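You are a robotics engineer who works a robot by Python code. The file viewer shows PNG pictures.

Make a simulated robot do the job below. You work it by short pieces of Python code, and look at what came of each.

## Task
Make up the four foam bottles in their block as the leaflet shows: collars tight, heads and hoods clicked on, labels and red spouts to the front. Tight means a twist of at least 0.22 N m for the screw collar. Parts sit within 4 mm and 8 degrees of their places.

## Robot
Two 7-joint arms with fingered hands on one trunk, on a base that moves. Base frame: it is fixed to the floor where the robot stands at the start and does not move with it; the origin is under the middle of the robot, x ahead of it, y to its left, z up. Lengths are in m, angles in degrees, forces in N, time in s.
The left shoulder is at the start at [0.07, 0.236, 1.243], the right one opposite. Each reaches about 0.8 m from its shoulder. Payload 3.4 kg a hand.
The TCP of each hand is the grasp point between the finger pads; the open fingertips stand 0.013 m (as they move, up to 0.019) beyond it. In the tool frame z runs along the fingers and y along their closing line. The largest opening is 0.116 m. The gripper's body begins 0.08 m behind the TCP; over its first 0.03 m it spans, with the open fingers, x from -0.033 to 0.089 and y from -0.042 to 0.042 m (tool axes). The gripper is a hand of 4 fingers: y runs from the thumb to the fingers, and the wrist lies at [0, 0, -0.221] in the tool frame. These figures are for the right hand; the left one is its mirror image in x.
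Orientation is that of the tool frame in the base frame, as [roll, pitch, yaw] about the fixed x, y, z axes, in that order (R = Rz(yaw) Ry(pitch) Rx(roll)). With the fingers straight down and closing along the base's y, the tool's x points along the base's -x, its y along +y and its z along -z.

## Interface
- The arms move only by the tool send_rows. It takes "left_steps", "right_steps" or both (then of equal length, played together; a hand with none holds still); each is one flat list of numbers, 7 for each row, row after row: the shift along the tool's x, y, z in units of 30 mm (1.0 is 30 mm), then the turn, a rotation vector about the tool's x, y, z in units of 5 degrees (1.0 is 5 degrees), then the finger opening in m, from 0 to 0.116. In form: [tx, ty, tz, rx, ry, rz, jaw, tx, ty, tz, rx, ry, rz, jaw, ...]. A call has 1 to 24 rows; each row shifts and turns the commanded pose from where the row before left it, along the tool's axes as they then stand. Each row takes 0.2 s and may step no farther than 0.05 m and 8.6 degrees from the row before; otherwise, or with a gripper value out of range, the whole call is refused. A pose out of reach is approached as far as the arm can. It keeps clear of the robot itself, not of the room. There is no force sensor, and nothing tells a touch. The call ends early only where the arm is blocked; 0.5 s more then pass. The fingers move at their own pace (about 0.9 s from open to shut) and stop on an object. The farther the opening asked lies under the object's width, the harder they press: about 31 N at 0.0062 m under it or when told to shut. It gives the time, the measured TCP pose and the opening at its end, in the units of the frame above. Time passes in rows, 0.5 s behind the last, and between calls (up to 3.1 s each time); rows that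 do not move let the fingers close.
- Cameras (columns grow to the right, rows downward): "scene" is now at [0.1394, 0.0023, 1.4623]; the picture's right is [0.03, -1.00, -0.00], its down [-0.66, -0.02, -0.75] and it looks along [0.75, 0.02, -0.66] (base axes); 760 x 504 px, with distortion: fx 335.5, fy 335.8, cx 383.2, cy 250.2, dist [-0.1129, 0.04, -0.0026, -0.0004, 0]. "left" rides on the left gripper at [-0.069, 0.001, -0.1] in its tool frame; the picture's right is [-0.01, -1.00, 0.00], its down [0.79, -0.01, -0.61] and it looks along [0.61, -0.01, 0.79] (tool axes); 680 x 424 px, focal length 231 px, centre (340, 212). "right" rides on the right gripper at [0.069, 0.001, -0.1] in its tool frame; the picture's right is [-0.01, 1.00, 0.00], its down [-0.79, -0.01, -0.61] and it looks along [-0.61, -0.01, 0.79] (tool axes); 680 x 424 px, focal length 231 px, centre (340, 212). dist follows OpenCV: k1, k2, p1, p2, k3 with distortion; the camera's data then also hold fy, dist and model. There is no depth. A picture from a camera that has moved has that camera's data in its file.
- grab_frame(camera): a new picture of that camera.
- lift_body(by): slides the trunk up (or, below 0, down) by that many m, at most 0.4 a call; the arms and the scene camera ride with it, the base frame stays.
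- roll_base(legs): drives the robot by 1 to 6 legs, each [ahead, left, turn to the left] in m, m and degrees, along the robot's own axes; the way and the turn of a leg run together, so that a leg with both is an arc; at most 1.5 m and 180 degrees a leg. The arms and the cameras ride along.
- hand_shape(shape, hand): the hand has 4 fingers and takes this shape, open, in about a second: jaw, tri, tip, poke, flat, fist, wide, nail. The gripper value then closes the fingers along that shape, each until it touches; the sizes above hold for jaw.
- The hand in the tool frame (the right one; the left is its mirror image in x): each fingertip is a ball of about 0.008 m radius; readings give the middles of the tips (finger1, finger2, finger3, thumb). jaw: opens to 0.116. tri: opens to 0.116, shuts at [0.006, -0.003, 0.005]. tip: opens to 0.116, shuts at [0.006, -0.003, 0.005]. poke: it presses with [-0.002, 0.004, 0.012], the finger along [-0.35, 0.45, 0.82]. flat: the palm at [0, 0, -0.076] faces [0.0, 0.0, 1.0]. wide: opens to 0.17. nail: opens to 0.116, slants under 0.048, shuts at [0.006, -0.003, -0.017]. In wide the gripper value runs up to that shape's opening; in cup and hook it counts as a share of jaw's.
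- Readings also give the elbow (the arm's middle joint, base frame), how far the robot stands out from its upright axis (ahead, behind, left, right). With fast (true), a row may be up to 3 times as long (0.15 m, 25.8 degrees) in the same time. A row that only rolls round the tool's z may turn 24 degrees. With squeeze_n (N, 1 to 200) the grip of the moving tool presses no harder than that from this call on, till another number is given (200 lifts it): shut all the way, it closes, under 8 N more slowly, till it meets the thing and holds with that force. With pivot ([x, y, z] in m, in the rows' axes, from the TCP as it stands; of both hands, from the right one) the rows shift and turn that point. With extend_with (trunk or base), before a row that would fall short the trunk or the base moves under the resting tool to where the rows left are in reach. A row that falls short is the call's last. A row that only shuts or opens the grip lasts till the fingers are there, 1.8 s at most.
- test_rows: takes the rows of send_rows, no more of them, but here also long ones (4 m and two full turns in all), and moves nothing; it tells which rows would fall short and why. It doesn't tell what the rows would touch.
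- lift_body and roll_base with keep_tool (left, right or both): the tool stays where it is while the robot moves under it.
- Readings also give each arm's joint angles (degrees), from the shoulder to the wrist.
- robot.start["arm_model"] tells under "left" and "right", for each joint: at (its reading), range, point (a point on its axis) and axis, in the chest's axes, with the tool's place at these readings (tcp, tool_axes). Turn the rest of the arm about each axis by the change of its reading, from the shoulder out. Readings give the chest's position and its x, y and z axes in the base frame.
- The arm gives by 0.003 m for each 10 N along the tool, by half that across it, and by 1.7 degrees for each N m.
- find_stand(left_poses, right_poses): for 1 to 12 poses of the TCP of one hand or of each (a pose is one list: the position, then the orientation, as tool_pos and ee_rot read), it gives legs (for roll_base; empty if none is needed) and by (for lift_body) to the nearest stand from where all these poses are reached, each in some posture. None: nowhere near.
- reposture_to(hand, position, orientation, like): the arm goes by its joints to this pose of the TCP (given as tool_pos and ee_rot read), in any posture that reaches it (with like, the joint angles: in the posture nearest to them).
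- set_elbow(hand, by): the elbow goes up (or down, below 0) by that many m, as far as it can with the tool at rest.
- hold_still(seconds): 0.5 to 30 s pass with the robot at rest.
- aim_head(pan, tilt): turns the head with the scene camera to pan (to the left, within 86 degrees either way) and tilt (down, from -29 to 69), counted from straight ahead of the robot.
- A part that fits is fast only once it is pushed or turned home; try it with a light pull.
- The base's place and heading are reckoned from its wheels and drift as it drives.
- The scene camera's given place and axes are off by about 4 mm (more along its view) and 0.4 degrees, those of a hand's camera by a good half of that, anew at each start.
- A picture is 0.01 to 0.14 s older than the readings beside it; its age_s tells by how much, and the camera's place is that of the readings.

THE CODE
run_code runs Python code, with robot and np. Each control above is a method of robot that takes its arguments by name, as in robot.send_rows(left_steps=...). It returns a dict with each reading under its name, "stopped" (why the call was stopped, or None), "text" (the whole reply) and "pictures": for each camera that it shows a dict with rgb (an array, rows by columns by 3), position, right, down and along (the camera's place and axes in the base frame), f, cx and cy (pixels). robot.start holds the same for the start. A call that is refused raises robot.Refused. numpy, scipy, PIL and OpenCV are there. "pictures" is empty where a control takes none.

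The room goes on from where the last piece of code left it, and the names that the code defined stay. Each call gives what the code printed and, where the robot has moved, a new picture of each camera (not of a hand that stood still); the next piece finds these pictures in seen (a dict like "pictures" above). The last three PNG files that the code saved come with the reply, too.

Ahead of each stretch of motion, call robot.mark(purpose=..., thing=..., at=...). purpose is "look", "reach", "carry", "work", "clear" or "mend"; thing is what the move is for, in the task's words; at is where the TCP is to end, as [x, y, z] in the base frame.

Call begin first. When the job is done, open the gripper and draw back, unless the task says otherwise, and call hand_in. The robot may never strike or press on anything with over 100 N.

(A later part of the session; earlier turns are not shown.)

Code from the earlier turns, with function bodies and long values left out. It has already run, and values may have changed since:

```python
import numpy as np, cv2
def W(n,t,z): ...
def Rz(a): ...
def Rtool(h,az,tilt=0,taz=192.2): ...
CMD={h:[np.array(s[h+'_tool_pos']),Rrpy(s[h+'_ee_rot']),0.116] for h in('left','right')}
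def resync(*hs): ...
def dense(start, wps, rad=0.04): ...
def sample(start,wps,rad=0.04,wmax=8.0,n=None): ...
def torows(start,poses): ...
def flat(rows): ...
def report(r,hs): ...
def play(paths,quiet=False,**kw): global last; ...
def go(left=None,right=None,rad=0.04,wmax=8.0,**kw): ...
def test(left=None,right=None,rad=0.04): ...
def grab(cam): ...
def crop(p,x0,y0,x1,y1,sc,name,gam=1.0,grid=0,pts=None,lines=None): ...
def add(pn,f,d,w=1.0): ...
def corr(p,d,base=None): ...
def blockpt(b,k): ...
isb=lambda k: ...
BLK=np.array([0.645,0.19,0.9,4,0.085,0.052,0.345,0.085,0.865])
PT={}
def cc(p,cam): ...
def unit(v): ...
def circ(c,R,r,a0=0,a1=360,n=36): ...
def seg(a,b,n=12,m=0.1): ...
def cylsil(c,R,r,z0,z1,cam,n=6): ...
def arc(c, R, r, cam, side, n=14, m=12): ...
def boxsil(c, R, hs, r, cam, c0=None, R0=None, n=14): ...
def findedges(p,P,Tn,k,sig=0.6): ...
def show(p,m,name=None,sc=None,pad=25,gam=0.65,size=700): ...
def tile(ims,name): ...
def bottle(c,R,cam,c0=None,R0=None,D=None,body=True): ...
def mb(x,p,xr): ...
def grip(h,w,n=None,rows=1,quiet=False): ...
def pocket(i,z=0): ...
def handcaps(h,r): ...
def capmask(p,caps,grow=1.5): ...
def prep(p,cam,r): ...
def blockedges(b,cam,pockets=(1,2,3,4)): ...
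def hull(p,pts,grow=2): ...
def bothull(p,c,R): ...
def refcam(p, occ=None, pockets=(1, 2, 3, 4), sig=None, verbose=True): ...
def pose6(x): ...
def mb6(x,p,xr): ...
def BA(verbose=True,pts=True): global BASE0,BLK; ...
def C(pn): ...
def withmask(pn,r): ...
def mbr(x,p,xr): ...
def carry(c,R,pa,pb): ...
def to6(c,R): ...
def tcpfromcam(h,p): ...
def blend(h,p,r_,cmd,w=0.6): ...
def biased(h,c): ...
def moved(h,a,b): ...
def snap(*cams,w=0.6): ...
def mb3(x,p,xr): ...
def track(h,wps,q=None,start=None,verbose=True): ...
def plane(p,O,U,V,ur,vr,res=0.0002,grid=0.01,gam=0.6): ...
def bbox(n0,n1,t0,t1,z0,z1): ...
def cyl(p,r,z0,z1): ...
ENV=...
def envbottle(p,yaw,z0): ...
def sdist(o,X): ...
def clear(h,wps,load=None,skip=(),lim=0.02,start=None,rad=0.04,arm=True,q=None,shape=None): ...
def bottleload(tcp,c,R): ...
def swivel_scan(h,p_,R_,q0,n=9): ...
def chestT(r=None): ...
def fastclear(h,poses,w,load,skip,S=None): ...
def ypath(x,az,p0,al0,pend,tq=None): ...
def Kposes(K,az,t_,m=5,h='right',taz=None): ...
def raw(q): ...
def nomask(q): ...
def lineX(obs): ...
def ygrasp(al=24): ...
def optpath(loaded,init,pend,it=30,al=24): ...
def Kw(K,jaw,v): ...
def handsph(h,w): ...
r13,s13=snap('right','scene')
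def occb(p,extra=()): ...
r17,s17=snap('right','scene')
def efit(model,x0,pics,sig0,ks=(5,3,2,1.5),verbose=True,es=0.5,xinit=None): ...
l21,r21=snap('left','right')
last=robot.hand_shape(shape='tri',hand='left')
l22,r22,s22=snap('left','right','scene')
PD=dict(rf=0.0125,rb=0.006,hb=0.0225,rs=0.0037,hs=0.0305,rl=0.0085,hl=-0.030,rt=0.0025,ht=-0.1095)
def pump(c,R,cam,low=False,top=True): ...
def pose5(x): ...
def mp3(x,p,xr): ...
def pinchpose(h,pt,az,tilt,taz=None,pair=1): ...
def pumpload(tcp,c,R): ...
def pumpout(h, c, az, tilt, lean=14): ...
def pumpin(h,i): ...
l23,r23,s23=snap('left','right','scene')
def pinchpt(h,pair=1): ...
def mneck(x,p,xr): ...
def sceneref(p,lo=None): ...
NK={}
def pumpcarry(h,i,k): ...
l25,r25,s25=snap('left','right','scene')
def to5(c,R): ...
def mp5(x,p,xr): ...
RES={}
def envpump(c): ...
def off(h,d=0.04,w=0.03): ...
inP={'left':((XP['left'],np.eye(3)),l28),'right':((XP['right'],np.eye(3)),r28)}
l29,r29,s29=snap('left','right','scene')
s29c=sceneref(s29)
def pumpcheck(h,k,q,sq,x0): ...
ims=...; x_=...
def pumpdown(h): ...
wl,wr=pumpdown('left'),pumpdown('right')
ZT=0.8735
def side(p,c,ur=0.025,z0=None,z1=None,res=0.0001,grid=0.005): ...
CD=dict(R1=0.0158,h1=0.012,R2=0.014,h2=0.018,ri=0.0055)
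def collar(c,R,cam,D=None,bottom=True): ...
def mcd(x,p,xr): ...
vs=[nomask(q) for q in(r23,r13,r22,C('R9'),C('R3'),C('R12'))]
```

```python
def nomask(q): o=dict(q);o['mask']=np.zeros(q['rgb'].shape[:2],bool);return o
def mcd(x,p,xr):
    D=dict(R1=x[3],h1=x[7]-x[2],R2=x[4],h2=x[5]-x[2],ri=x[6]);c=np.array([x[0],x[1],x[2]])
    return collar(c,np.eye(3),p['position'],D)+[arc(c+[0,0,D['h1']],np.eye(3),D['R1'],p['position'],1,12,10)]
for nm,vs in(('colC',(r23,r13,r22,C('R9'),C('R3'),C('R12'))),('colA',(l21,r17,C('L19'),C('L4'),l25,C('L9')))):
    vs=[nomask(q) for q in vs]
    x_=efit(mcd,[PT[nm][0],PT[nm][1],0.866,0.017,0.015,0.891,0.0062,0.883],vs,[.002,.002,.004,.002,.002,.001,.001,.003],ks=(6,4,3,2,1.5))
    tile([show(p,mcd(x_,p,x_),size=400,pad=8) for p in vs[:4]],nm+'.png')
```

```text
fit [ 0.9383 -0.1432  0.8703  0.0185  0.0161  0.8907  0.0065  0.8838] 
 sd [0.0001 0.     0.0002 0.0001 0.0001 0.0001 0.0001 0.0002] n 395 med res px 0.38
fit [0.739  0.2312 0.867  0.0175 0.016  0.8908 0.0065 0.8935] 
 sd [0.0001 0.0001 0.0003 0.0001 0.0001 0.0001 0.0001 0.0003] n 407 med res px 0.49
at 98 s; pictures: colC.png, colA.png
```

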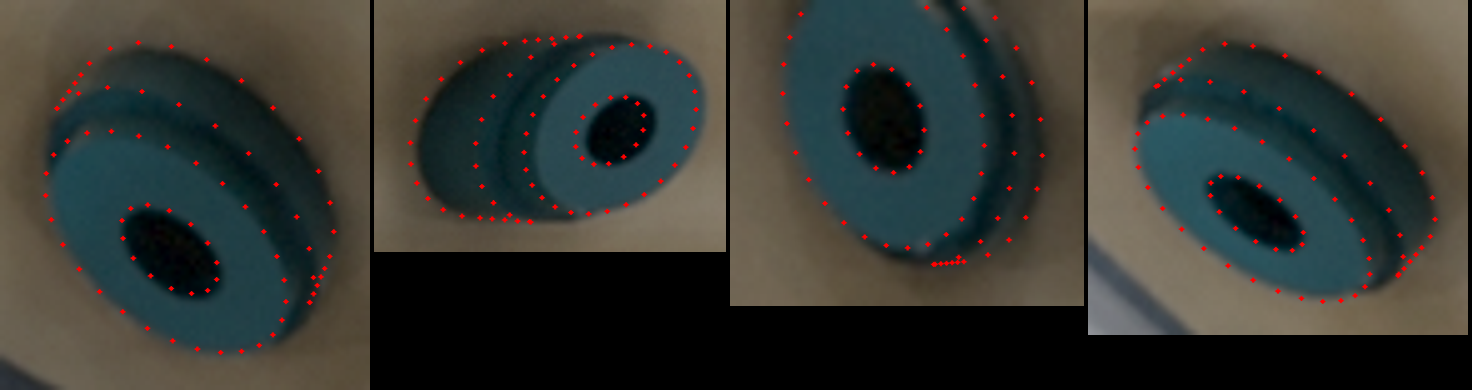

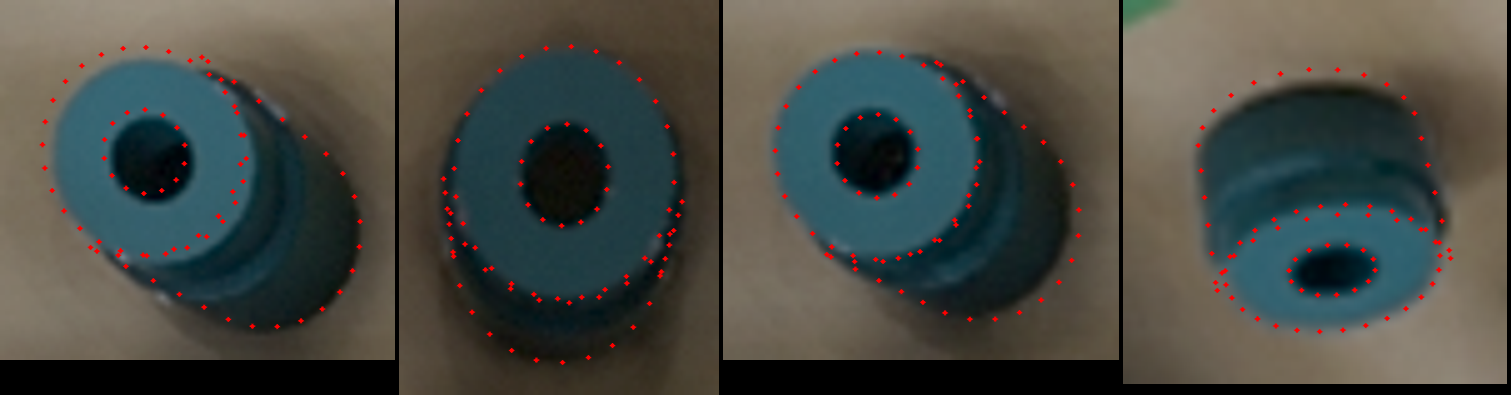

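```python
ims=[]
for nm,q in(('colC',r23),('colC',r13),('colC',C('R9')),('colA',l21),('colA',C('L19')),('colA',C('L4'))):
    q=nomask(q)
    x1=efit(lambda x,p,xr:[circ(np.r_[x[:2],0.891],np.eye(3),x[2],n=20),circ(np.r_[x[:2],0.891],np.eye(3),x[3],n=20)],[PT[nm][0],PT[nm][1],0.0065,0.016],[q],[.002,.002,.0003,.0005],ks=(3,2,1.5),verbose=False)
    x_=efit(mcd,[x1[0],x1[1],0.871,0.018,0.016,0.891,0.0065,0.885],[q],[.0003,.0003,.003,.001,.0005,.00001,.0005,.002],ks=(2.5,2,1.5),verbose=False);print(nm,x_)
    ims.append(show(q,mcd(x_,q,x_),size=450,pad=6))
tile(ims[:3],'a.png');tile(ims[3:],'b.png')
```

```text
colC [ 0.9383 -0.1425  0.8699  0.0184  0.016   0.891   0.0066  0.8834]
colC [ 0.9387 -0.1448  0.8702  0.0187  0.0159  0.891   0.0066  0.8865]
colC [ 0.938  -0.1436  0.8703  0.0184  0.0159  0.891   0.0066  0.8841]
colA [0.7376 0.2296 0.8703 0.0184 0.0158 0.891  0.0066 0.8873]
colA [0.7394 0.2316 0.8701 0.0185 0.0159 0.891  0.0066 0.8875]
colA [0.7392 0.2315 0.8702 0.0182 0.0158 0.891  0.0063 0.8862]
at 98 s; pictures: a.png, b.png
```

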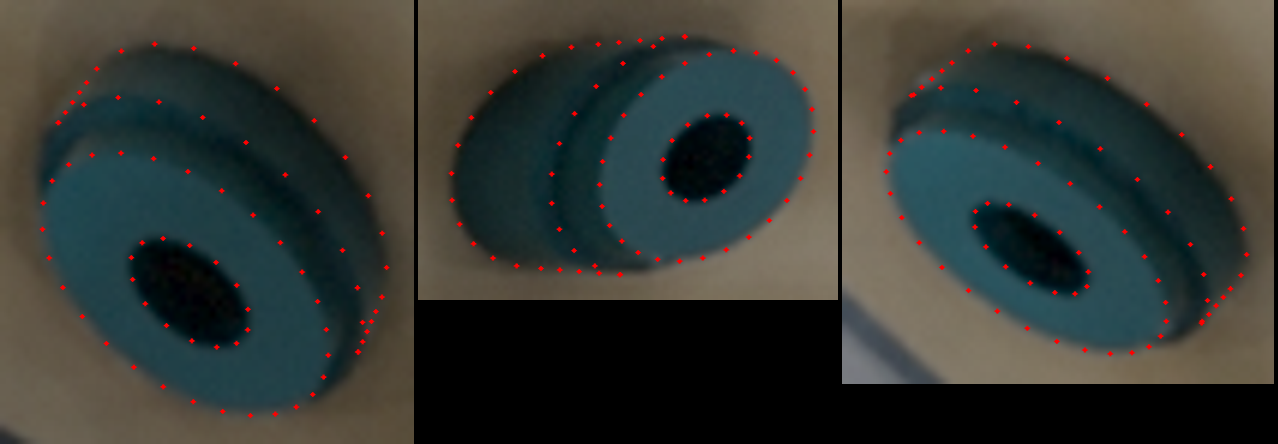

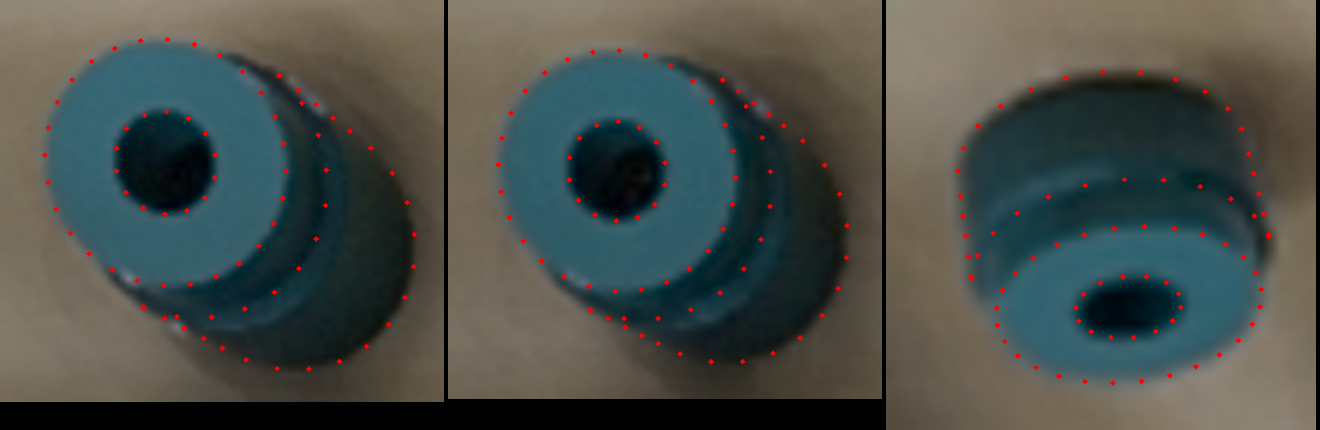

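```python
ZT=0.8715;CD=dict(R1=0.0184,h1=0.0135,R2=0.016,h2=0.0207,ri=0.0066)
ENV['table']=[bbox(0.558,0.96,-0.62,0.36,0.8,ZT)]
ENV.pop('pump1',None);ENV.pop('pump3',None)
for k in(1,3): ENV['P%d'%k]=envpump(NK[k]+[0,0,0.0015])
for k in PT:
    if k.startswith('col'): ENV[k]=[cyl(PT[k],0.0184,ZT,0.892)]
    if k.startswith('head'): ENV[k]=[cyl(PT[k],0.012,ZT,0.892)]
    if k.startswith('hood'): ENV[k]=[cyl(PT[k],0.018,ZT,0.918)]
def reach(h,p_,R_):
    sh=(chestT()@np.r_[0.0663,0.236*(1 if h=='left' else -1),0,1])[:3];return np.linalg.norm(p_-R_[:,2]*0.221-sh)
def cagepose(h,c,az,tilt=0,taz=192.2,hz=0.0098):
    R=Rtool(h,az,tilt,taz);return np.array([c[0],c[1],c[2]+hz])-R[:,2]*0.0045,R
def onfloor(nm): return np.r_[PT[nm][:2],ZT]
for h,nm,tl in(('left','colA',0),('right','colD',0),('right','colC',5),('left','colB',0)):
    o=[]
    for az in range(-180,180,15):
        g=cagepose(h,onfloor(nm),az,tl);o.append('%d:%.0f'%(az,1000*fastclear(h,[g],0.042,None,[nm,'table'])[0]))
    print(nm,'reach %.3f'%reach(h,*g),' '.join(o))
```

```text
colA reach 0.485 -180:-12 -165:-10 -150:-3 -135:-13 -120:-8 -105:-0 -90:4 -75:-15 -60:-17 -45:-17 -30:-5 -15:-1 0:-12 15:-10 30:-3 45:-13 60:-8 75:-0 90:8 105:5 120:6 135:8 150:5 165:-6
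colD reach 0.530 -180:53 -165:55 -150:53 -135:54 -120:44 -105:32 -90:26 -75:24 -60:28 -45:36 -30:49 -15:53 0:53 15:55 30:53 45:54 60:58 75:58 90:52 105:52 120:56 135:51 150:53 165:53
colC reach 0.559 -180:6 -165:12 -150:12 -135:12 -120:12 -105:10 -90:10 -75:12 -60:10 -45:11 -30:6 -15:-5 0:-11 15:-13 30:-9 45:-1 60:12 75:10 90:10 105:12 120:10 135:5 150:-10 165:-13
colB reach 0.580 -180:-17 -165:-15 -150:-17 -135:-17 -120:-17 -105:-16 -90:-10 -75:-11 -60:-11 -45:-12 -30:-11 -15:-9 0:-4 15:0 30:-6 45:-11 60:-14 75:-12 90:-10 105:-11 120:-11 135:-12 150:-11 165:-9
at 98 s; pictures: none, as the robot has not moved
```

```python
gA=cagepose('left',onfloor('colA'),135);gD=cagepose('right',onfloor('colD'),10)
wl=off('left',0.04)+[(gA[0]+[0.0,0.01,0.17],Rtool('left',138,6,149),0.04),(gA[0]+[0,0,0.10],gA[1],0.042,0.035),(*gA,0.042,0.028)]
wr=off('right',0.05)+[(W(0.69,-0.2,1.07),Rtool('right',-80,10,235),0.04),(gD[0]+[0,0.01,0.08],Rtool('right',0),0.046),(*gD,0.046,0.025)]
clear('left',wl,skip=['colA'],lim=0.015,rad=0.02,start=[*CMD['left'][:2],0.03]);clear('right',wr,skip=['colD'],lim=0.015,rad=0.02,start=[*CMD['right'][:2],0.03])
test(left=wl,right=wr,rad=0.02)
```

```text
left clear: table/tip 1@39, block/finger 8@39, P1/tip 9@0, rack/backbox 9@39, rack/palm 11@37, table/finger 12@39, green/tip 14@0
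   ik err 0.0002 q end [  63.   22.  -76.   78. -115.   88.   86.] q4 min 78 q6 max 101 |q7| max 105
right clear: table/tip 1@39, P3/tip 8@0, table/finger 12@39
   ik err 0.0001 q end [ 74.  62. -93.  59. -88.  72. -90.] q4 min 59 q6 max 86 |q7| max 142
left every row is in reach
left fingertips at the last pose, as now bent (base frame): [[0.718, 0.238, 0.88], [0.75, 0.216, 0.881], [0.757, 0.223, 0.881], [0.734, 0.254, 0.881]]
right every row is in reach
right fingertips at the last pose, as now bent (base frame): [[0.882, -0.352, 0.882], [0.843, -0.353, 0.882], [0.841, -0.343, 0.883], [0.878, -0.33, 0.882]]
at 98 s; pictures: scene
```

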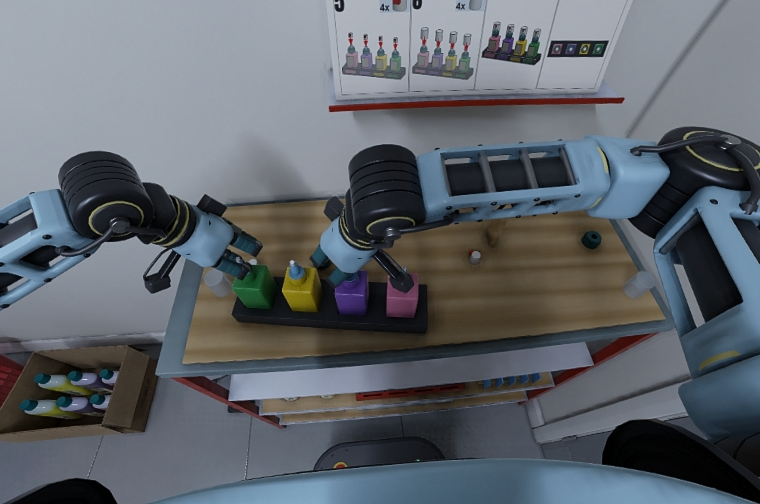

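```python
robot.mark(purpose="clear",thing="pumps",at=list(CMD['right'][0]))
grip(['left','right'],0.03,quiet=True)
wl[-1]=(gA[0]+[0,0,0.005],gA[1],0.044,0.028);wr[-1]=(gD[0]+[0,0,0.005],gD[1],0.044,0.025)
robot.mark(purpose="reach",thing="collars",at=list(gA[0]))
go(left=wl,right=wr,rad=0.02)
l31,r31,s31=snap('left','right','scene')
def mc3(x,p,xr): return collar(x[:3],np.eye(3),p['position'])
ims=[];XC={}
for h,nm,q in(('left','colA',l31),('right','colD',r31)):
    x_=efit(mc3,onfloor(nm),[nomask(q)],[.002,.002,.0015],ks=(7,5,3,2,1.5));XC[h]=x_;print(h,'collar - tcp, tool axes mm',(x_-CMD[h][0])@CMD[h][1]*1000,last[h+'_fingertips'])
    ims.append(show(q,mc3(x_,q,0),size=650,pad=45))
tile(ims,'a.png')
```

```text
left tips [[-0.0196, 0.0232, 0.0061], [0.0186, 0.022, 0.0052], [0.019, -0.022, 0.0044], [-0.0193, -0.0234, 0.0039]]
right tips [[0.0193, 0.0227, 0.0043], [-0.0194, 0.0215, 0.0053], [-0.0191, -0.0224, 0.0052], [0.0189, -0.0231, 0.0041]]
left pos [0.7401 0.2325 0.8912] nt [0.7725 0.0708 0.8912] err mm [0.4 0.8 0.4] rot err [-0.   0.   0.1] open 0.0437 q [64.0, 23.2, -76.6, 80.2, -113.9, 88.2, 87.5] elbow nt [0.5719 0.3033 1.1348]
right pos [ 0.8619 -0.3435  0.8905] nt [ 0.7698 -0.5179  0.8905] err mm [ 0.9  1.2 -0.3] rot err [ 0.08  0.12 -0.1 ] open 0.0448 q [73.8, 63.1, -90.7, 61.7, -89.2, 73.1, -89.0] elbow nt [ 0.478  -0.4809  1.2009]
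t 105.0 stopped None chest [0.2648, 0.0417, 1.2433]
fit [0.7392 0.2308 0.8701] 
 sd [0.0001 0.0001 0.0003] n 64 med res px 0.3
left collar - tcp, tool axes mm [ 0.2542  0.9846 20.6857] [[-0.0196, 0.0286, 0.0054], [0.0184, 0.029, 0.005], [0.019, -0.0293, 0.0035], [-0.0191, -0.03, 0.0045]]
fit [ 0.8622 -0.3478  0.8702] 
 sd [0.0002 0.0001 0.0003] n 64 med res px 0.2
right collar - tcp, tool axes mm [ 0.6793  3.2551 20.606 ] [[0.0192, 0.0304, 0.0055], [-0.019, 0.0296, 0.0051], [-0.0188, -0.0304, 0.0052], [0.0189, -0.0305, 0.0035]]
at 105 s; pictures: scene, right, left, a.png
```

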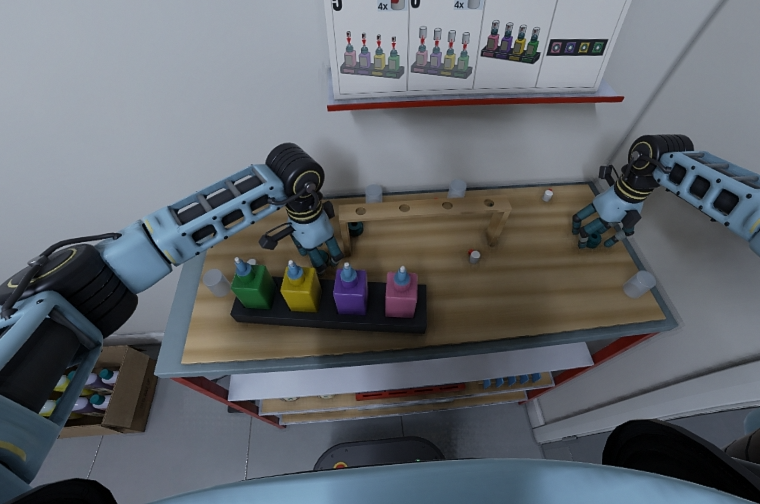

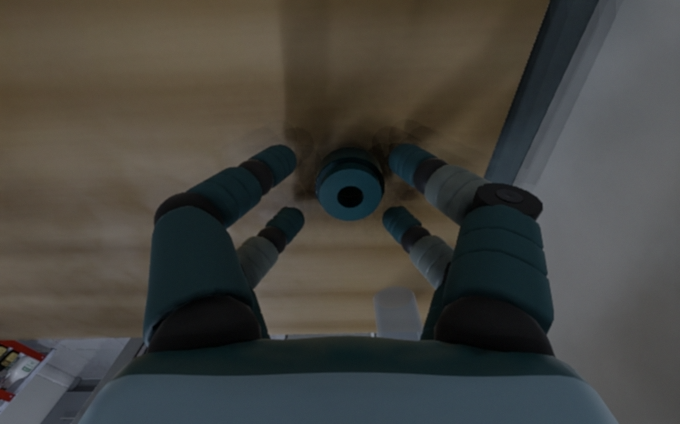

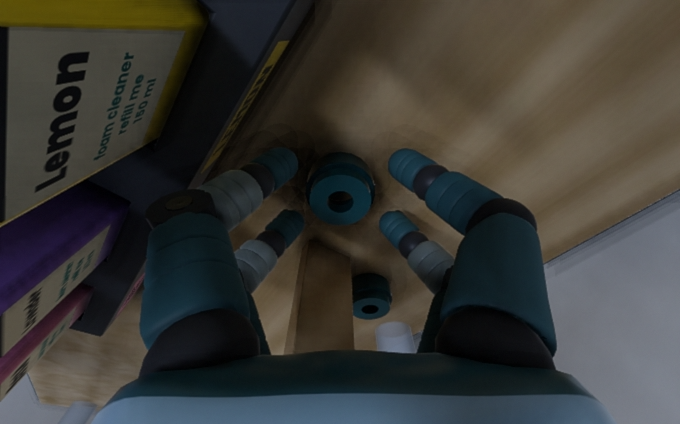

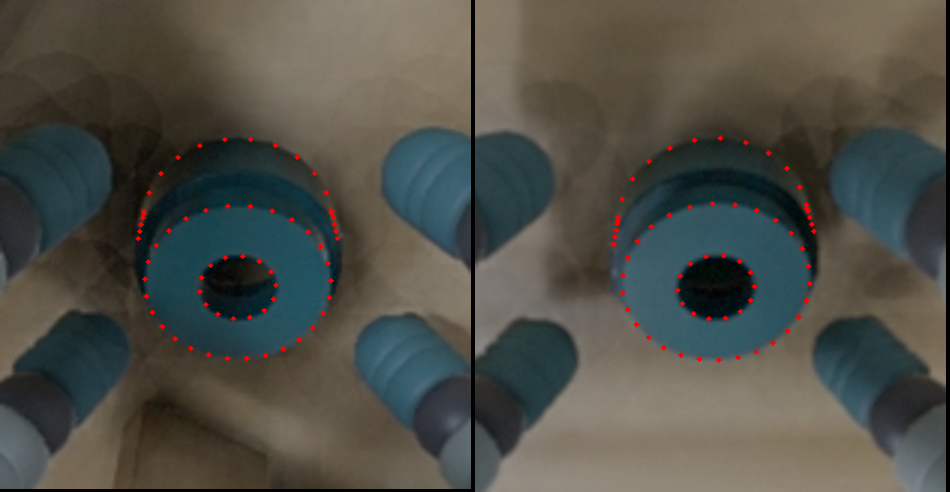

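```python
w={}
for h in('left','right'): w[h]=[(np.r_[XC[h][:2],CMD[h][0][2]-0.006],CMD[h][1],0.044,0.004)]
robot.mark(purpose="reach",thing="collars",at=list(w['left'][0][0]))
go(**w,quiet=True)
grip(['left','right'],0.0,20)
l32,r32=snap('left','right')
ims=[];inC={}
def mc5(x,p,xr): return collar(*pose5(x),p['position'])
def fingermask(h,q,g=-3): o=dict(q);o['mask']=capmask(q,handcaps(h,last)[:8],g);return o
for h,q in(('left',l32),('right',r32)):
    x_=efit(mc5,np.r_[XC[h],0,0],[fingermask(h,q,-12)],[.001,.001,.001,2,2],ks=(4,3,2,1.5));inC[h]=(pose5(x_),q);print(h,'collar - tcp, tool axes mm',(x_[:3]-CMD[h][0])@CMD[h][1]*1000)
    ims.append(show(q,mc5(x_,q,0),size=650,pad=45))
tile(ims,'a.png')
```

```text
left pos [0.7397 0.2324 0.8848] nt [0.7721 0.0708 0.8848] err mm [0.5 1.6 0. ] rot err [-0.   0.   0.1] open 0.0193 q [63.5, 22.9, -76.9, 79.7, -114.3, 87.5, 87.4] elbow nt [0.574  0.3009 1.1339]
right pos [ 0.8631 -0.3463  0.8838] nt [ 0.7704 -0.5209  0.8838] err mm [ 0.9  1.5 -1. ] rot err [ 0.08  0.12 -0.2 ] open 0.0169 q [73.1, 62.5, -90.7, 60.1, -88.9, 72.4, -90.0] elbow nt [ 0.4796 -0.4777  1.199 ]
t 107.6 stopped None chest [0.265, 0.0415, 1.2433]
left tips [[-0.019, 0.0132, 0.0041], [0.0187, 0.0149, 0.0039], [0.0193, -0.017, 0.004], [-0.019, -0.0149, 0.0027]]
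right tips [[0.019, 0.0131, 0.0036], [-0.0188, 0.0155, 0.0041], [-0.0186, -0.017, 0.0035], [0.0186, -0.0143, 0.0029]]
fit [ 0.7399  0.2312  0.8712 -0.5169  1.3175] 
 sd [0.0003 0.0002 0.0003 0.4678 0.5056] n 53 med res px 0.33
left collar - tcp, tool axes mm [ 0.2523 -0.7185 13.5869]
fit [ 0.8616 -0.3466  0.871   0.3609 -0.3464] 
 sd [0.0003 0.0002 0.0003 0.5659 0.4285] n 50 med res px 0.18
right collar - tcp, tool axes mm [-0.3927 -1.3179 13.8142]
at 108 s; pictures: scene, right, left, a.png
```

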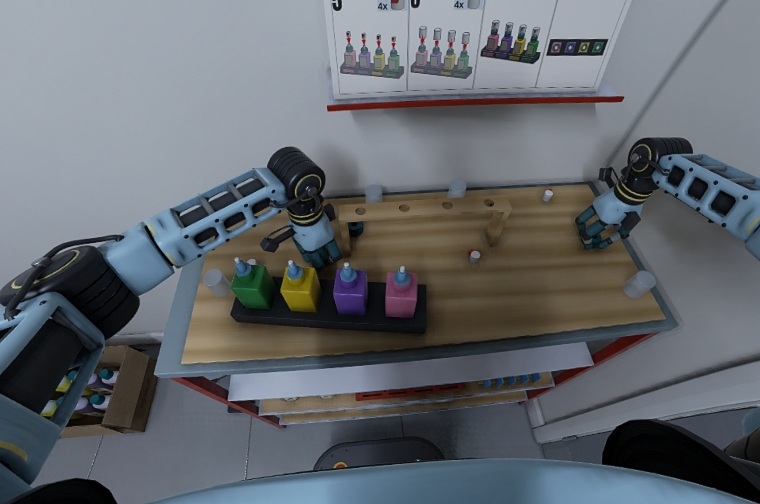

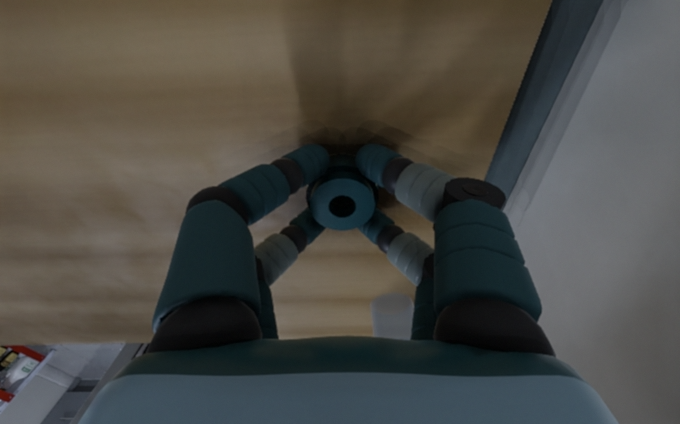

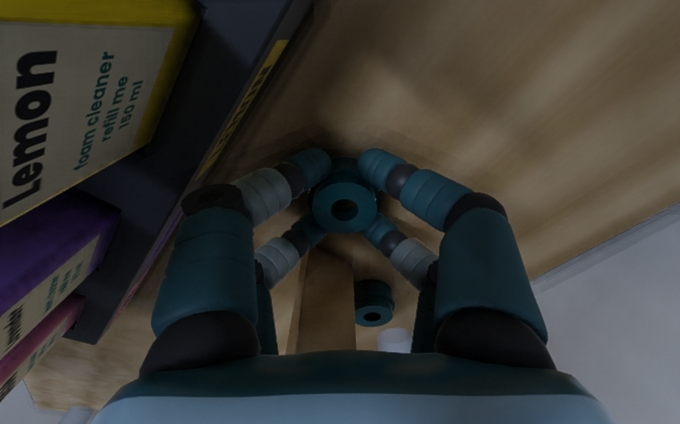

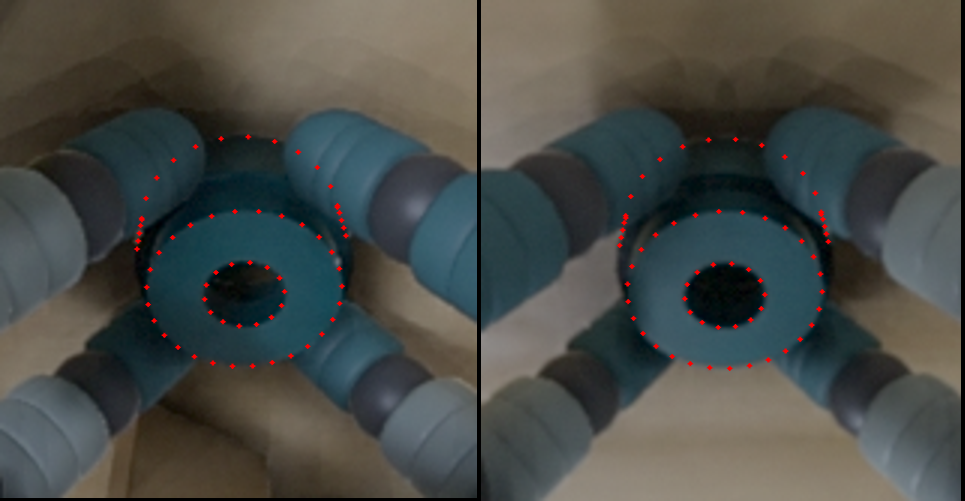

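```python
del ENV['colA'],ENV['colD']
def colload(tcp,c,R):
    P=[[r_*np.cos(u),r_*np.sin(u),z] for z,r_ in[(0,.0184),(0.013,.0184),(0.02,.016)] for u in np.arange(12)*np.pi/6]
    return((np.array(P)@R.T+c-tcp[0])@tcp[1],0.016)
def overneck(h,k,az,zb):
    R=Rtool(h,az);off_=(inC[h][0][0]-inC[h][1]['tcp'][0])@inC[h][1]['tcp'][1]
    return np.r_[NK[k][:2],zb]-R@off_,R
c0=CMD['left'];c1=CMD['right']
hl=overneck('left',1,198,1.034);hr=overneck('right',4,150,1.034)
wl=[(c0[0]+[0,0,0.11],c0[1],0,0.04),(c0[0]+[-0.03,0.025,0.185],Rtool('left',160),0),(hl[0]+[0,0,0.015],hl[1],0),(*hl,0,0.012)]
wr=[(c1[0]+[0,0,0.06],Rtool('right',20),0,0.04),(W(0.70,-0.3,1.05),Rtool('right',85),0),(hr[0]+[0,0,0.015],hr[1],0),(*hr,0,0.012)]
clear('left',wl,colload(c0,*inC['left'][0]),lim=0.015,rad=0.02);clear('right',wr,colload(c1,*inC['right'][0]),lim=0.015,rad=0.02)
test(left=wl,right=wr,rad=0.02)
```

```text
left clear: table/load 6@0, table/tip 7@0, rack/palm 11@0, rack/backbox 13@0, block/finger 14@0, P1/load 15@39
   ik err 0.0002 q end [ 66.  49. -58. 116. -98. 108. 157.] q4 min 79 q6 max 110 |q7| max 157
right clear: table/load 11@0, table/tip 12@0, P4/load 14@39
   ik err 0.0001 q end [  90.   33.  -85.  116.  -88.   94. -145.] q4 min 61 q6 max 96 |q7| max 145
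left every row is in reach
left fingertips at the last pose, as now bent (base frame): [[0.618, 0.296, 1.044], [0.654, 0.307, 1.044], [0.645, 0.336, 1.044], [0.609, 0.323, 1.045]]
right every row is in reach
right fingertips at the last pose, as now bent (base frame): [[0.637, 0.082, 1.043], [0.671, 0.065, 1.043], [0.655, 0.037, 1.043], [0.623, 0.059, 1.044]]
at 108 s; pictures: scene
```

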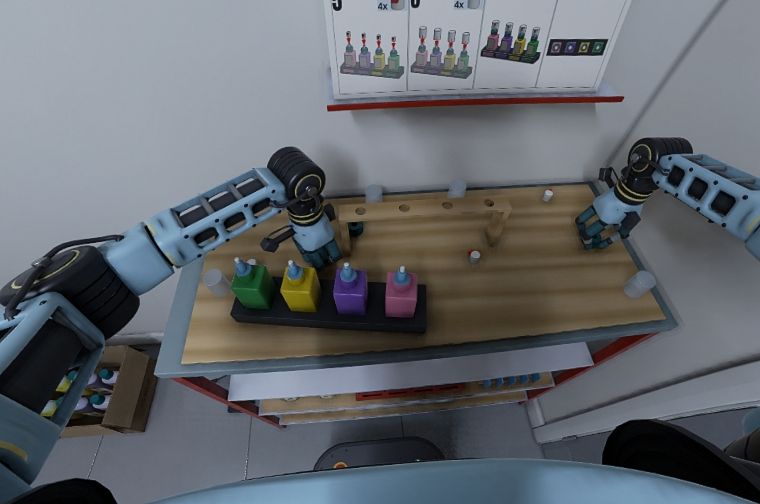

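```python
hl=overneck('left',1,198,1.065);hr=overneck('right',4,158,1.065)
wl=[(c0[0]+[0,0,0.12],c0[1],0,0.04),(c0[0]+[-0.03,0.025,0.195],Rtool('left',160),0),(*hl,0)]
wr=[(c1[0]+[0,0,0.06],Rtool('right',20),0,0.04),(W(0.70,-0.3,1.06),Rtool('right',85),0),(*hr,0)]
robot.mark(purpose="carry",thing="collars",at=list(hl[0]))
go(left=wl,right=wr,rad=0.02,wmax=8.4)
l33,r33,s33=snap('left','right','scene')
def mpn(x,p,xr): return pump(*pose5(x),p['position'])
def mcol(x,p,xr):
    m=collar(*pose5(x),p['position']);return m[:2]+[arc(x[:3],pose5(x)[1],CD['R1'],p['position'],1,5,72)]
def colpump(h,k,q):
    xc=efit(mcol,to5(*carry(*inC[h][0],inC[h][1],q)),[nomask(q)],[.001,.001,.0005,1,1],ks=(4,3,2,1.5),verbose=False)
    m=dict(q);m['mask']=hull(q,np.vstack([circ(xc[:3]+[0,0,z],np.eye(3),CD['R1'])[0] for z in(0,0.02)]),1)|capmask(q,handcaps(h,last)[:8],-9)
    x_=efit(mpn,np.r_[NK[k]+[0,0,0.0015],0,0],[m],[.002,.002,.0007,1,1],ks=(5,3,2,1.5),verbose=False)
    c,R=pose5(x_);top=c+R[:,2]*0.0225
    print(h,'collar',xc,'in tool',(xc[:3]-CMD[h][0])@CMD[h][1]*1000,'\n  pump',x_,'body top - collar xy, tool axes mm',((top-xc[:3])@CMD[h][1]*1000)[:2])
    return xc,x_,show(q,mcol(xc,q,0)+mpn(x_,q,0),size=750,pad=25)
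ims=[]
for h,k,q in(('left',1,l33),('right',4,r33)):
    xc,x_,im=colpump(h,k,q);RES[h]=(xc,x_);ims.append(im)
tile(ims,'a.png')
```

```text
left pos [0.6327 0.3141 1.0789] nt [0.6848 0.1733 1.0789] err mm [0.9 0.4 0.2] rot err [-0.06 -0.13 -0.  ] open 0.0156 q [86.7, 53.2, -76.0, 116.1, -87.0, 101.0, 158.6] elbow nt [0.5227 0.4276 1.2417]
right pos [0.6469 0.0627 1.0782] nt [ 0.6455 -0.0754  1.0782] err mm [ 0.1  1.6 -0.4] rot err [0.02 0.32 0.  ] open 0.016 q [93.6, 32.3, -83.4, 115.0, -83.6, 96.3, -152.4] elbow nt [ 0.5782 -0.37    1.2634]
t 112.7 stopped None chest [0.2635, 0.0431, 1.2455]
left collar [ 0.633   0.316   1.0653 -1.429   1.0373] in tool [ 1.8425 -1.7506 13.4158] 
  pump [ 0.6323  0.3142  0.9979 -1.7447 -0.1685] body top - collar xy, tool axes mm [-1.0948  0.8177]
right collar [0.6479 0.0603 1.0652 0.7337 2.5495] in tool [-1.3426 -0.345  13.4439] 
  pump [ 0.6491  0.0607  0.998  -0.8175  0.3461] body top - collar xy, tool axes mm [-0.921   1.2076]
at 113 s; pictures: scene, right, left, a.png
```

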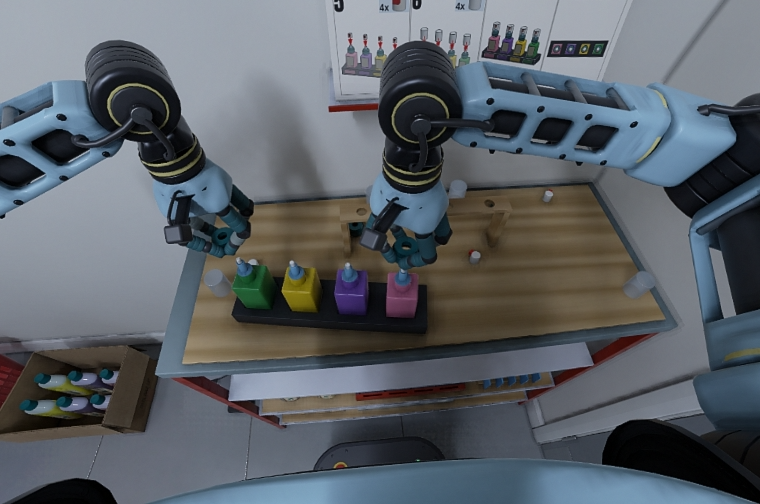

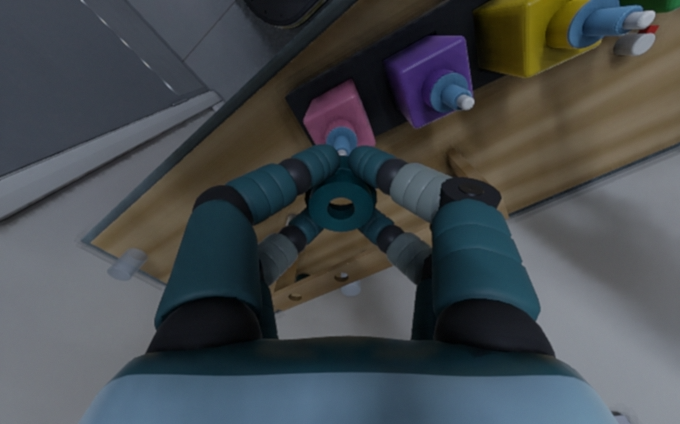

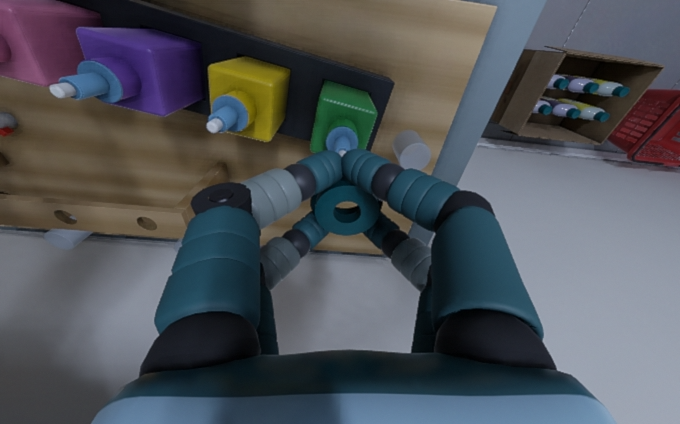

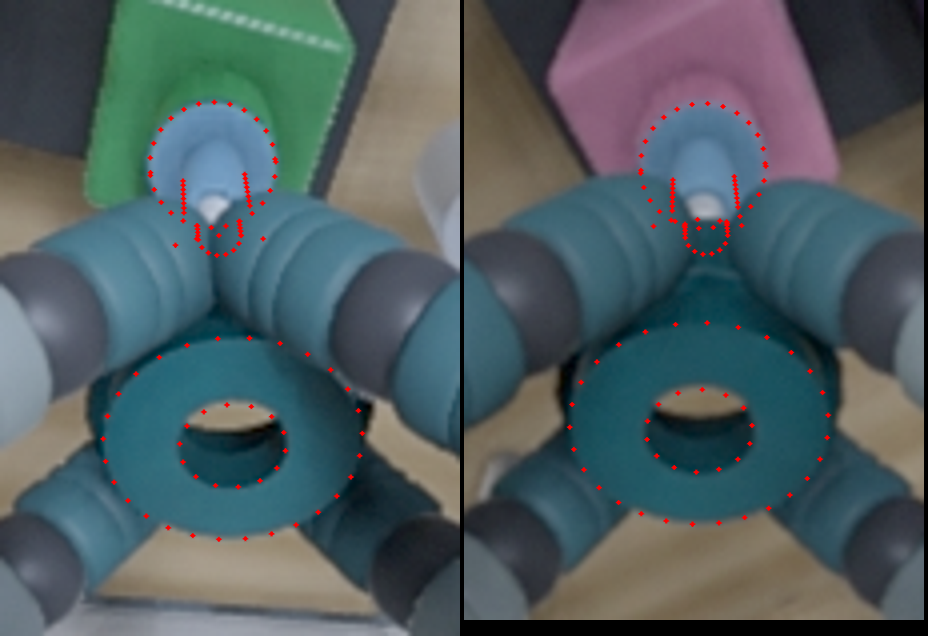

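```python
print(last['left_fingertips'],last['right_fingertips'])
w={}
for h,q in(('left',l33),('right',r33)):
    xc,x_=RES[h];c,R=pose5(xc);hole=c+R[:,2]*0.018;inC[h]=((c,R),q)
    d=np.r_[x_[:2]-hole[:2],1.0095-c[2]]
    w[h]=[(CMD[h][0]+d+[0,0,0.025],CMD[h][1],0,0.02),(CMD[h][0]+d,CMD[h][1],0,0.01)]
robot.mark(purpose="carry",thing="collars",at=list(w['left'][-1][0]))
go(**w,rad=0.002)
l34,r34,s34=snap('left','right','scene')
def stemtop(c,cam): return[circ(c,np.eye(3),0.0037,n=16)]
def holestem(h,k,q,zt=1.0285):
    xc=efit(lambda x,p,xr:collar(*pose5(x),p['position'])[:2],to5(*carry(*inC[h][0],inC[h][1],q)),[nomask(q)],[.001,.001,.0005,1,1],ks=(4,3,2,1.5),verbose=False)
    c,R=pose5(xc);top=c+R[:,2]*CD['h2']
    print(h,'collar',xc,'top',top)
    return xc,top
ims=[]
for h,k,q in(('left',1,l34),('right',4,r34)):
    xc,top=holestem(h,k,q);inC[h]=(pose5(xc),q)
    ims.append(crop(q,315,175,375,240,12,None,0.55,pts=np.vstack([a for a,b in collar(*pose5(xc),q['position'])[:2]+stemtop(np.r_[top[:2],1.0285],0)])))
tile(ims,'a.png')
```

```text
[[-0.0185, 0.0071, 0.0012], [0.0187, 0.0149, 0.0039], [0.0184, -0.0175, 0.0041], [-0.0194, -0.0062, 0.0007]] [[0.0191, 0.0096, 0.0028], [-0.0193, 0.0134, 0.004], [-0.0193, -0.017, 0.0047], [0.0204, -0.01, 0.0023]]
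left pos [0.6308 0.3122 1.0231] nt [0.6825 0.1718 1.0231] err mm [0.1 0.7 0.2] rot err [-0.06 -0.13 -0.  ] open 0.0155 q [80.8, 54.1, -79.6, 117.5, -93.7, 95.0, 158.4] elbow nt [0.5128 0.4261 1.2208]
right pos [0.6467 0.0618 1.0234] nt [ 0.6452 -0.0763  1.0234] err mm [-0.4  0.   0.5] rot err [0.02 0.32 0.  ] open 0.0159 q [88.3, 32.8, -88.2, 116.1, -90.9, 91.4, -152.4] elbow nt [ 0.5804 -0.3737  1.2368]
t 114.1 stopped None chest [0.2636, 0.0433, 1.2455]
left collar [ 0.6313  0.3142  1.0096 -1.2648  1.5775] top [0.6319 0.3146 1.0303]
right collar [0.6477 0.0606 1.01   0.9461 2.7782] top [0.6487 0.0603 1.0307]
at 114 s; pictures: scene, right, left, a.png
```

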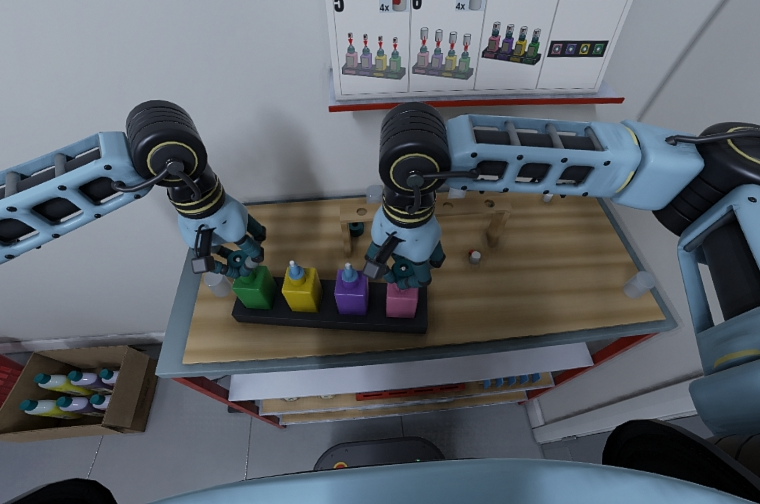

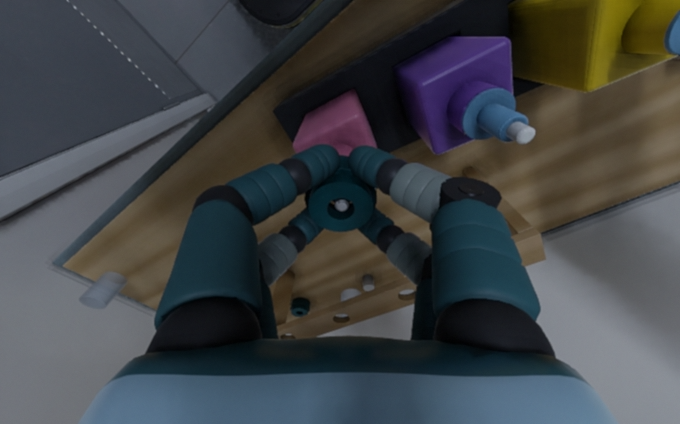

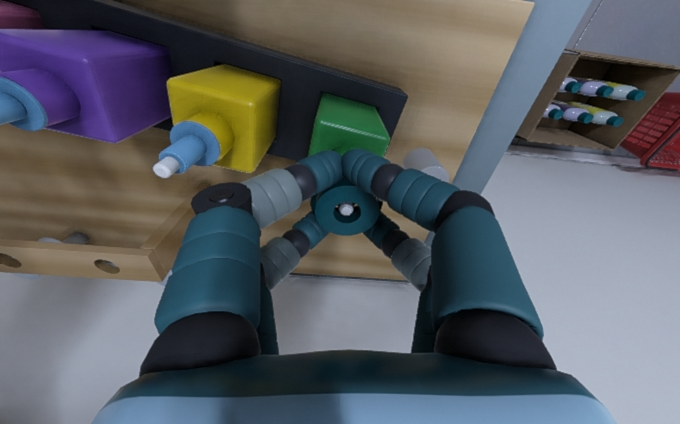

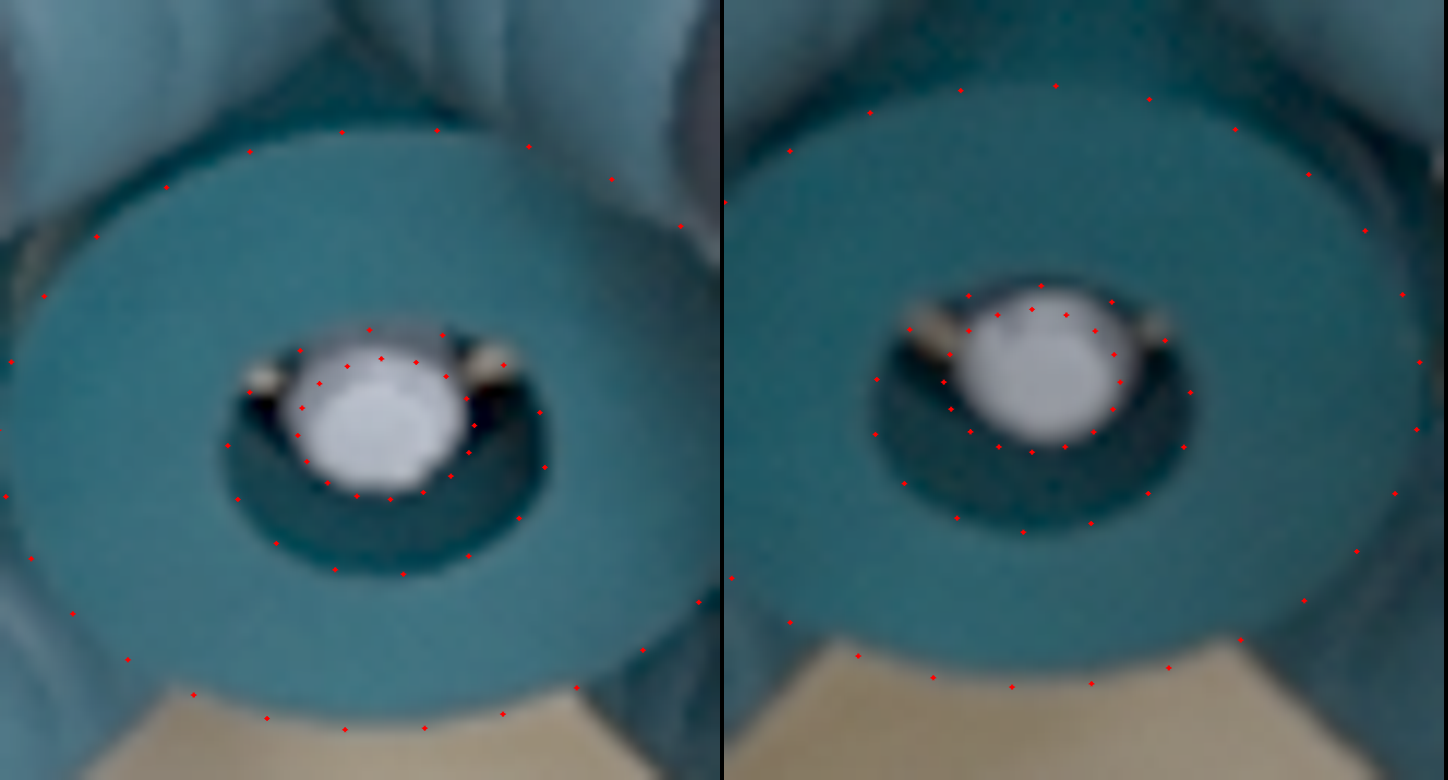

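```python
w={}
for h,dt in(('left',[-0.0002,0.00035,0]),('right',[0.00035,0.0005,0])):
    p_=CMD[h][0]+CMD[h][1]@dt;w[h]=[(p_+[0,0,-0.001],CMD[h][1],0,0.002),(p_+[0,0,-0.0205],CMD[h][1],0,0.005)]
robot.mark(purpose="carry",thing="collars",at=list(w['left'][-1][0]))
go(**w,rad=0.0002)
l35,r35,s35=snap('left','right','scene',w=0.2)
print(last['left_fingertips'],last['right_fingertips'])
def colstate(h,k,q,show_=True):
    xc=efit(lambda x,p,xr:[circ(pose5(x)[0]+pose5(x)[1][:,2]*CD['h2'],pose5(x)[1],CD['R2'],n=36)],to5(*carry(*inC[h][0],inC[h][1],q)),[nomask(q)],[.001,.001,.0005,1,1],ks=(5,3,2,1.5),verbose=False)
    c,R=pose5(xc);top=c+R[:,2]*CD['h2'];inC[h]=((c,R),q)
    def ms(x,p,xr): return[arc(x,np.eye(3),0.0037,p['position'],-1,10,0)]+cylsil(x,np.eye(3),0.0037,-0.005,0,p['position'],4)
    st=efit(ms,np.r_[top[:2],1.0285],[nomask(q)],[.0003,.0003,.004],ks=(6,4,3,2,1.5),verbose=False)
    print(h,'collar top',top,'tilt',xc[3:],'in tool',(c-q['tcp'][0])@q['tcp'][1]*1000,'stem tip',st,'stem above top mm %.1f'%((st[2]-top[2])*1000))
    return crop(q,290,140,400,270,6,None,0.55,pts=np.vstack([a for a,b in [circ(top,R,CD['R2'])]+ms(st,q,0)]))
tile([colstate('left',1,l35),colstate('right',4,r35)],'a.png')
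```

```text
left pos [0.6308 0.3111 1.008 ] nt [0.6823 0.1708 1.008 ] err mm [0.1 0.  5.6] rot err [ 0.25 -0.76  0.1 ] open 0.0156 q [79.1, 53.9, -80.7, 117.4, -96.1, 93.1, 158.4] elbow nt [0.514  0.4288 1.214 ]
right pos [0.6474 0.0632 1.0074] nt [ 0.6461 -0.075   1.0074] err mm [0.4 0.8 5. ] rot err [ 0.02 -0.22 -0.1 ] open 0.0159 q [86.7, 32.6, -89.8, 115.5, -93.4, 89.8, -152.6] elbow nt [ 0.5778 -0.372   1.2318]
t 115.7 stopped None chest [0.2599, 0.0421, 1.2452]
[[-0.0191, 0.0062, 0.001], [0.0187, 0.0149, 0.0039], [0.0184, -0.0175, 0.0041], [-0.0194, -0.0062, 0.0007]] [[0.0191, 0.0087, 0.0027], [-0.0193, 0.0134, 0.004], [-0.019, -0.0171, 0.004], [0.02, -0.0082, 0.0008]]
left collar top [0.6315 0.3135 1.0144] tilt [0.0907 0.5877] in tool [ 1.4093 -1.8745 12.9348] stem tip [0.6314 0.3138 1.0261] stem above top mm 11.7
right collar top [0.649  0.0623 1.0144] tilt [-0.2339  1.4947] in tool [-1.5554 -0.6314 12.511 ] stem tip [0.6489 0.0619 1.0257] stem above top mm 11.3
at 116 s; pictures: scene, right, left, a.png
```

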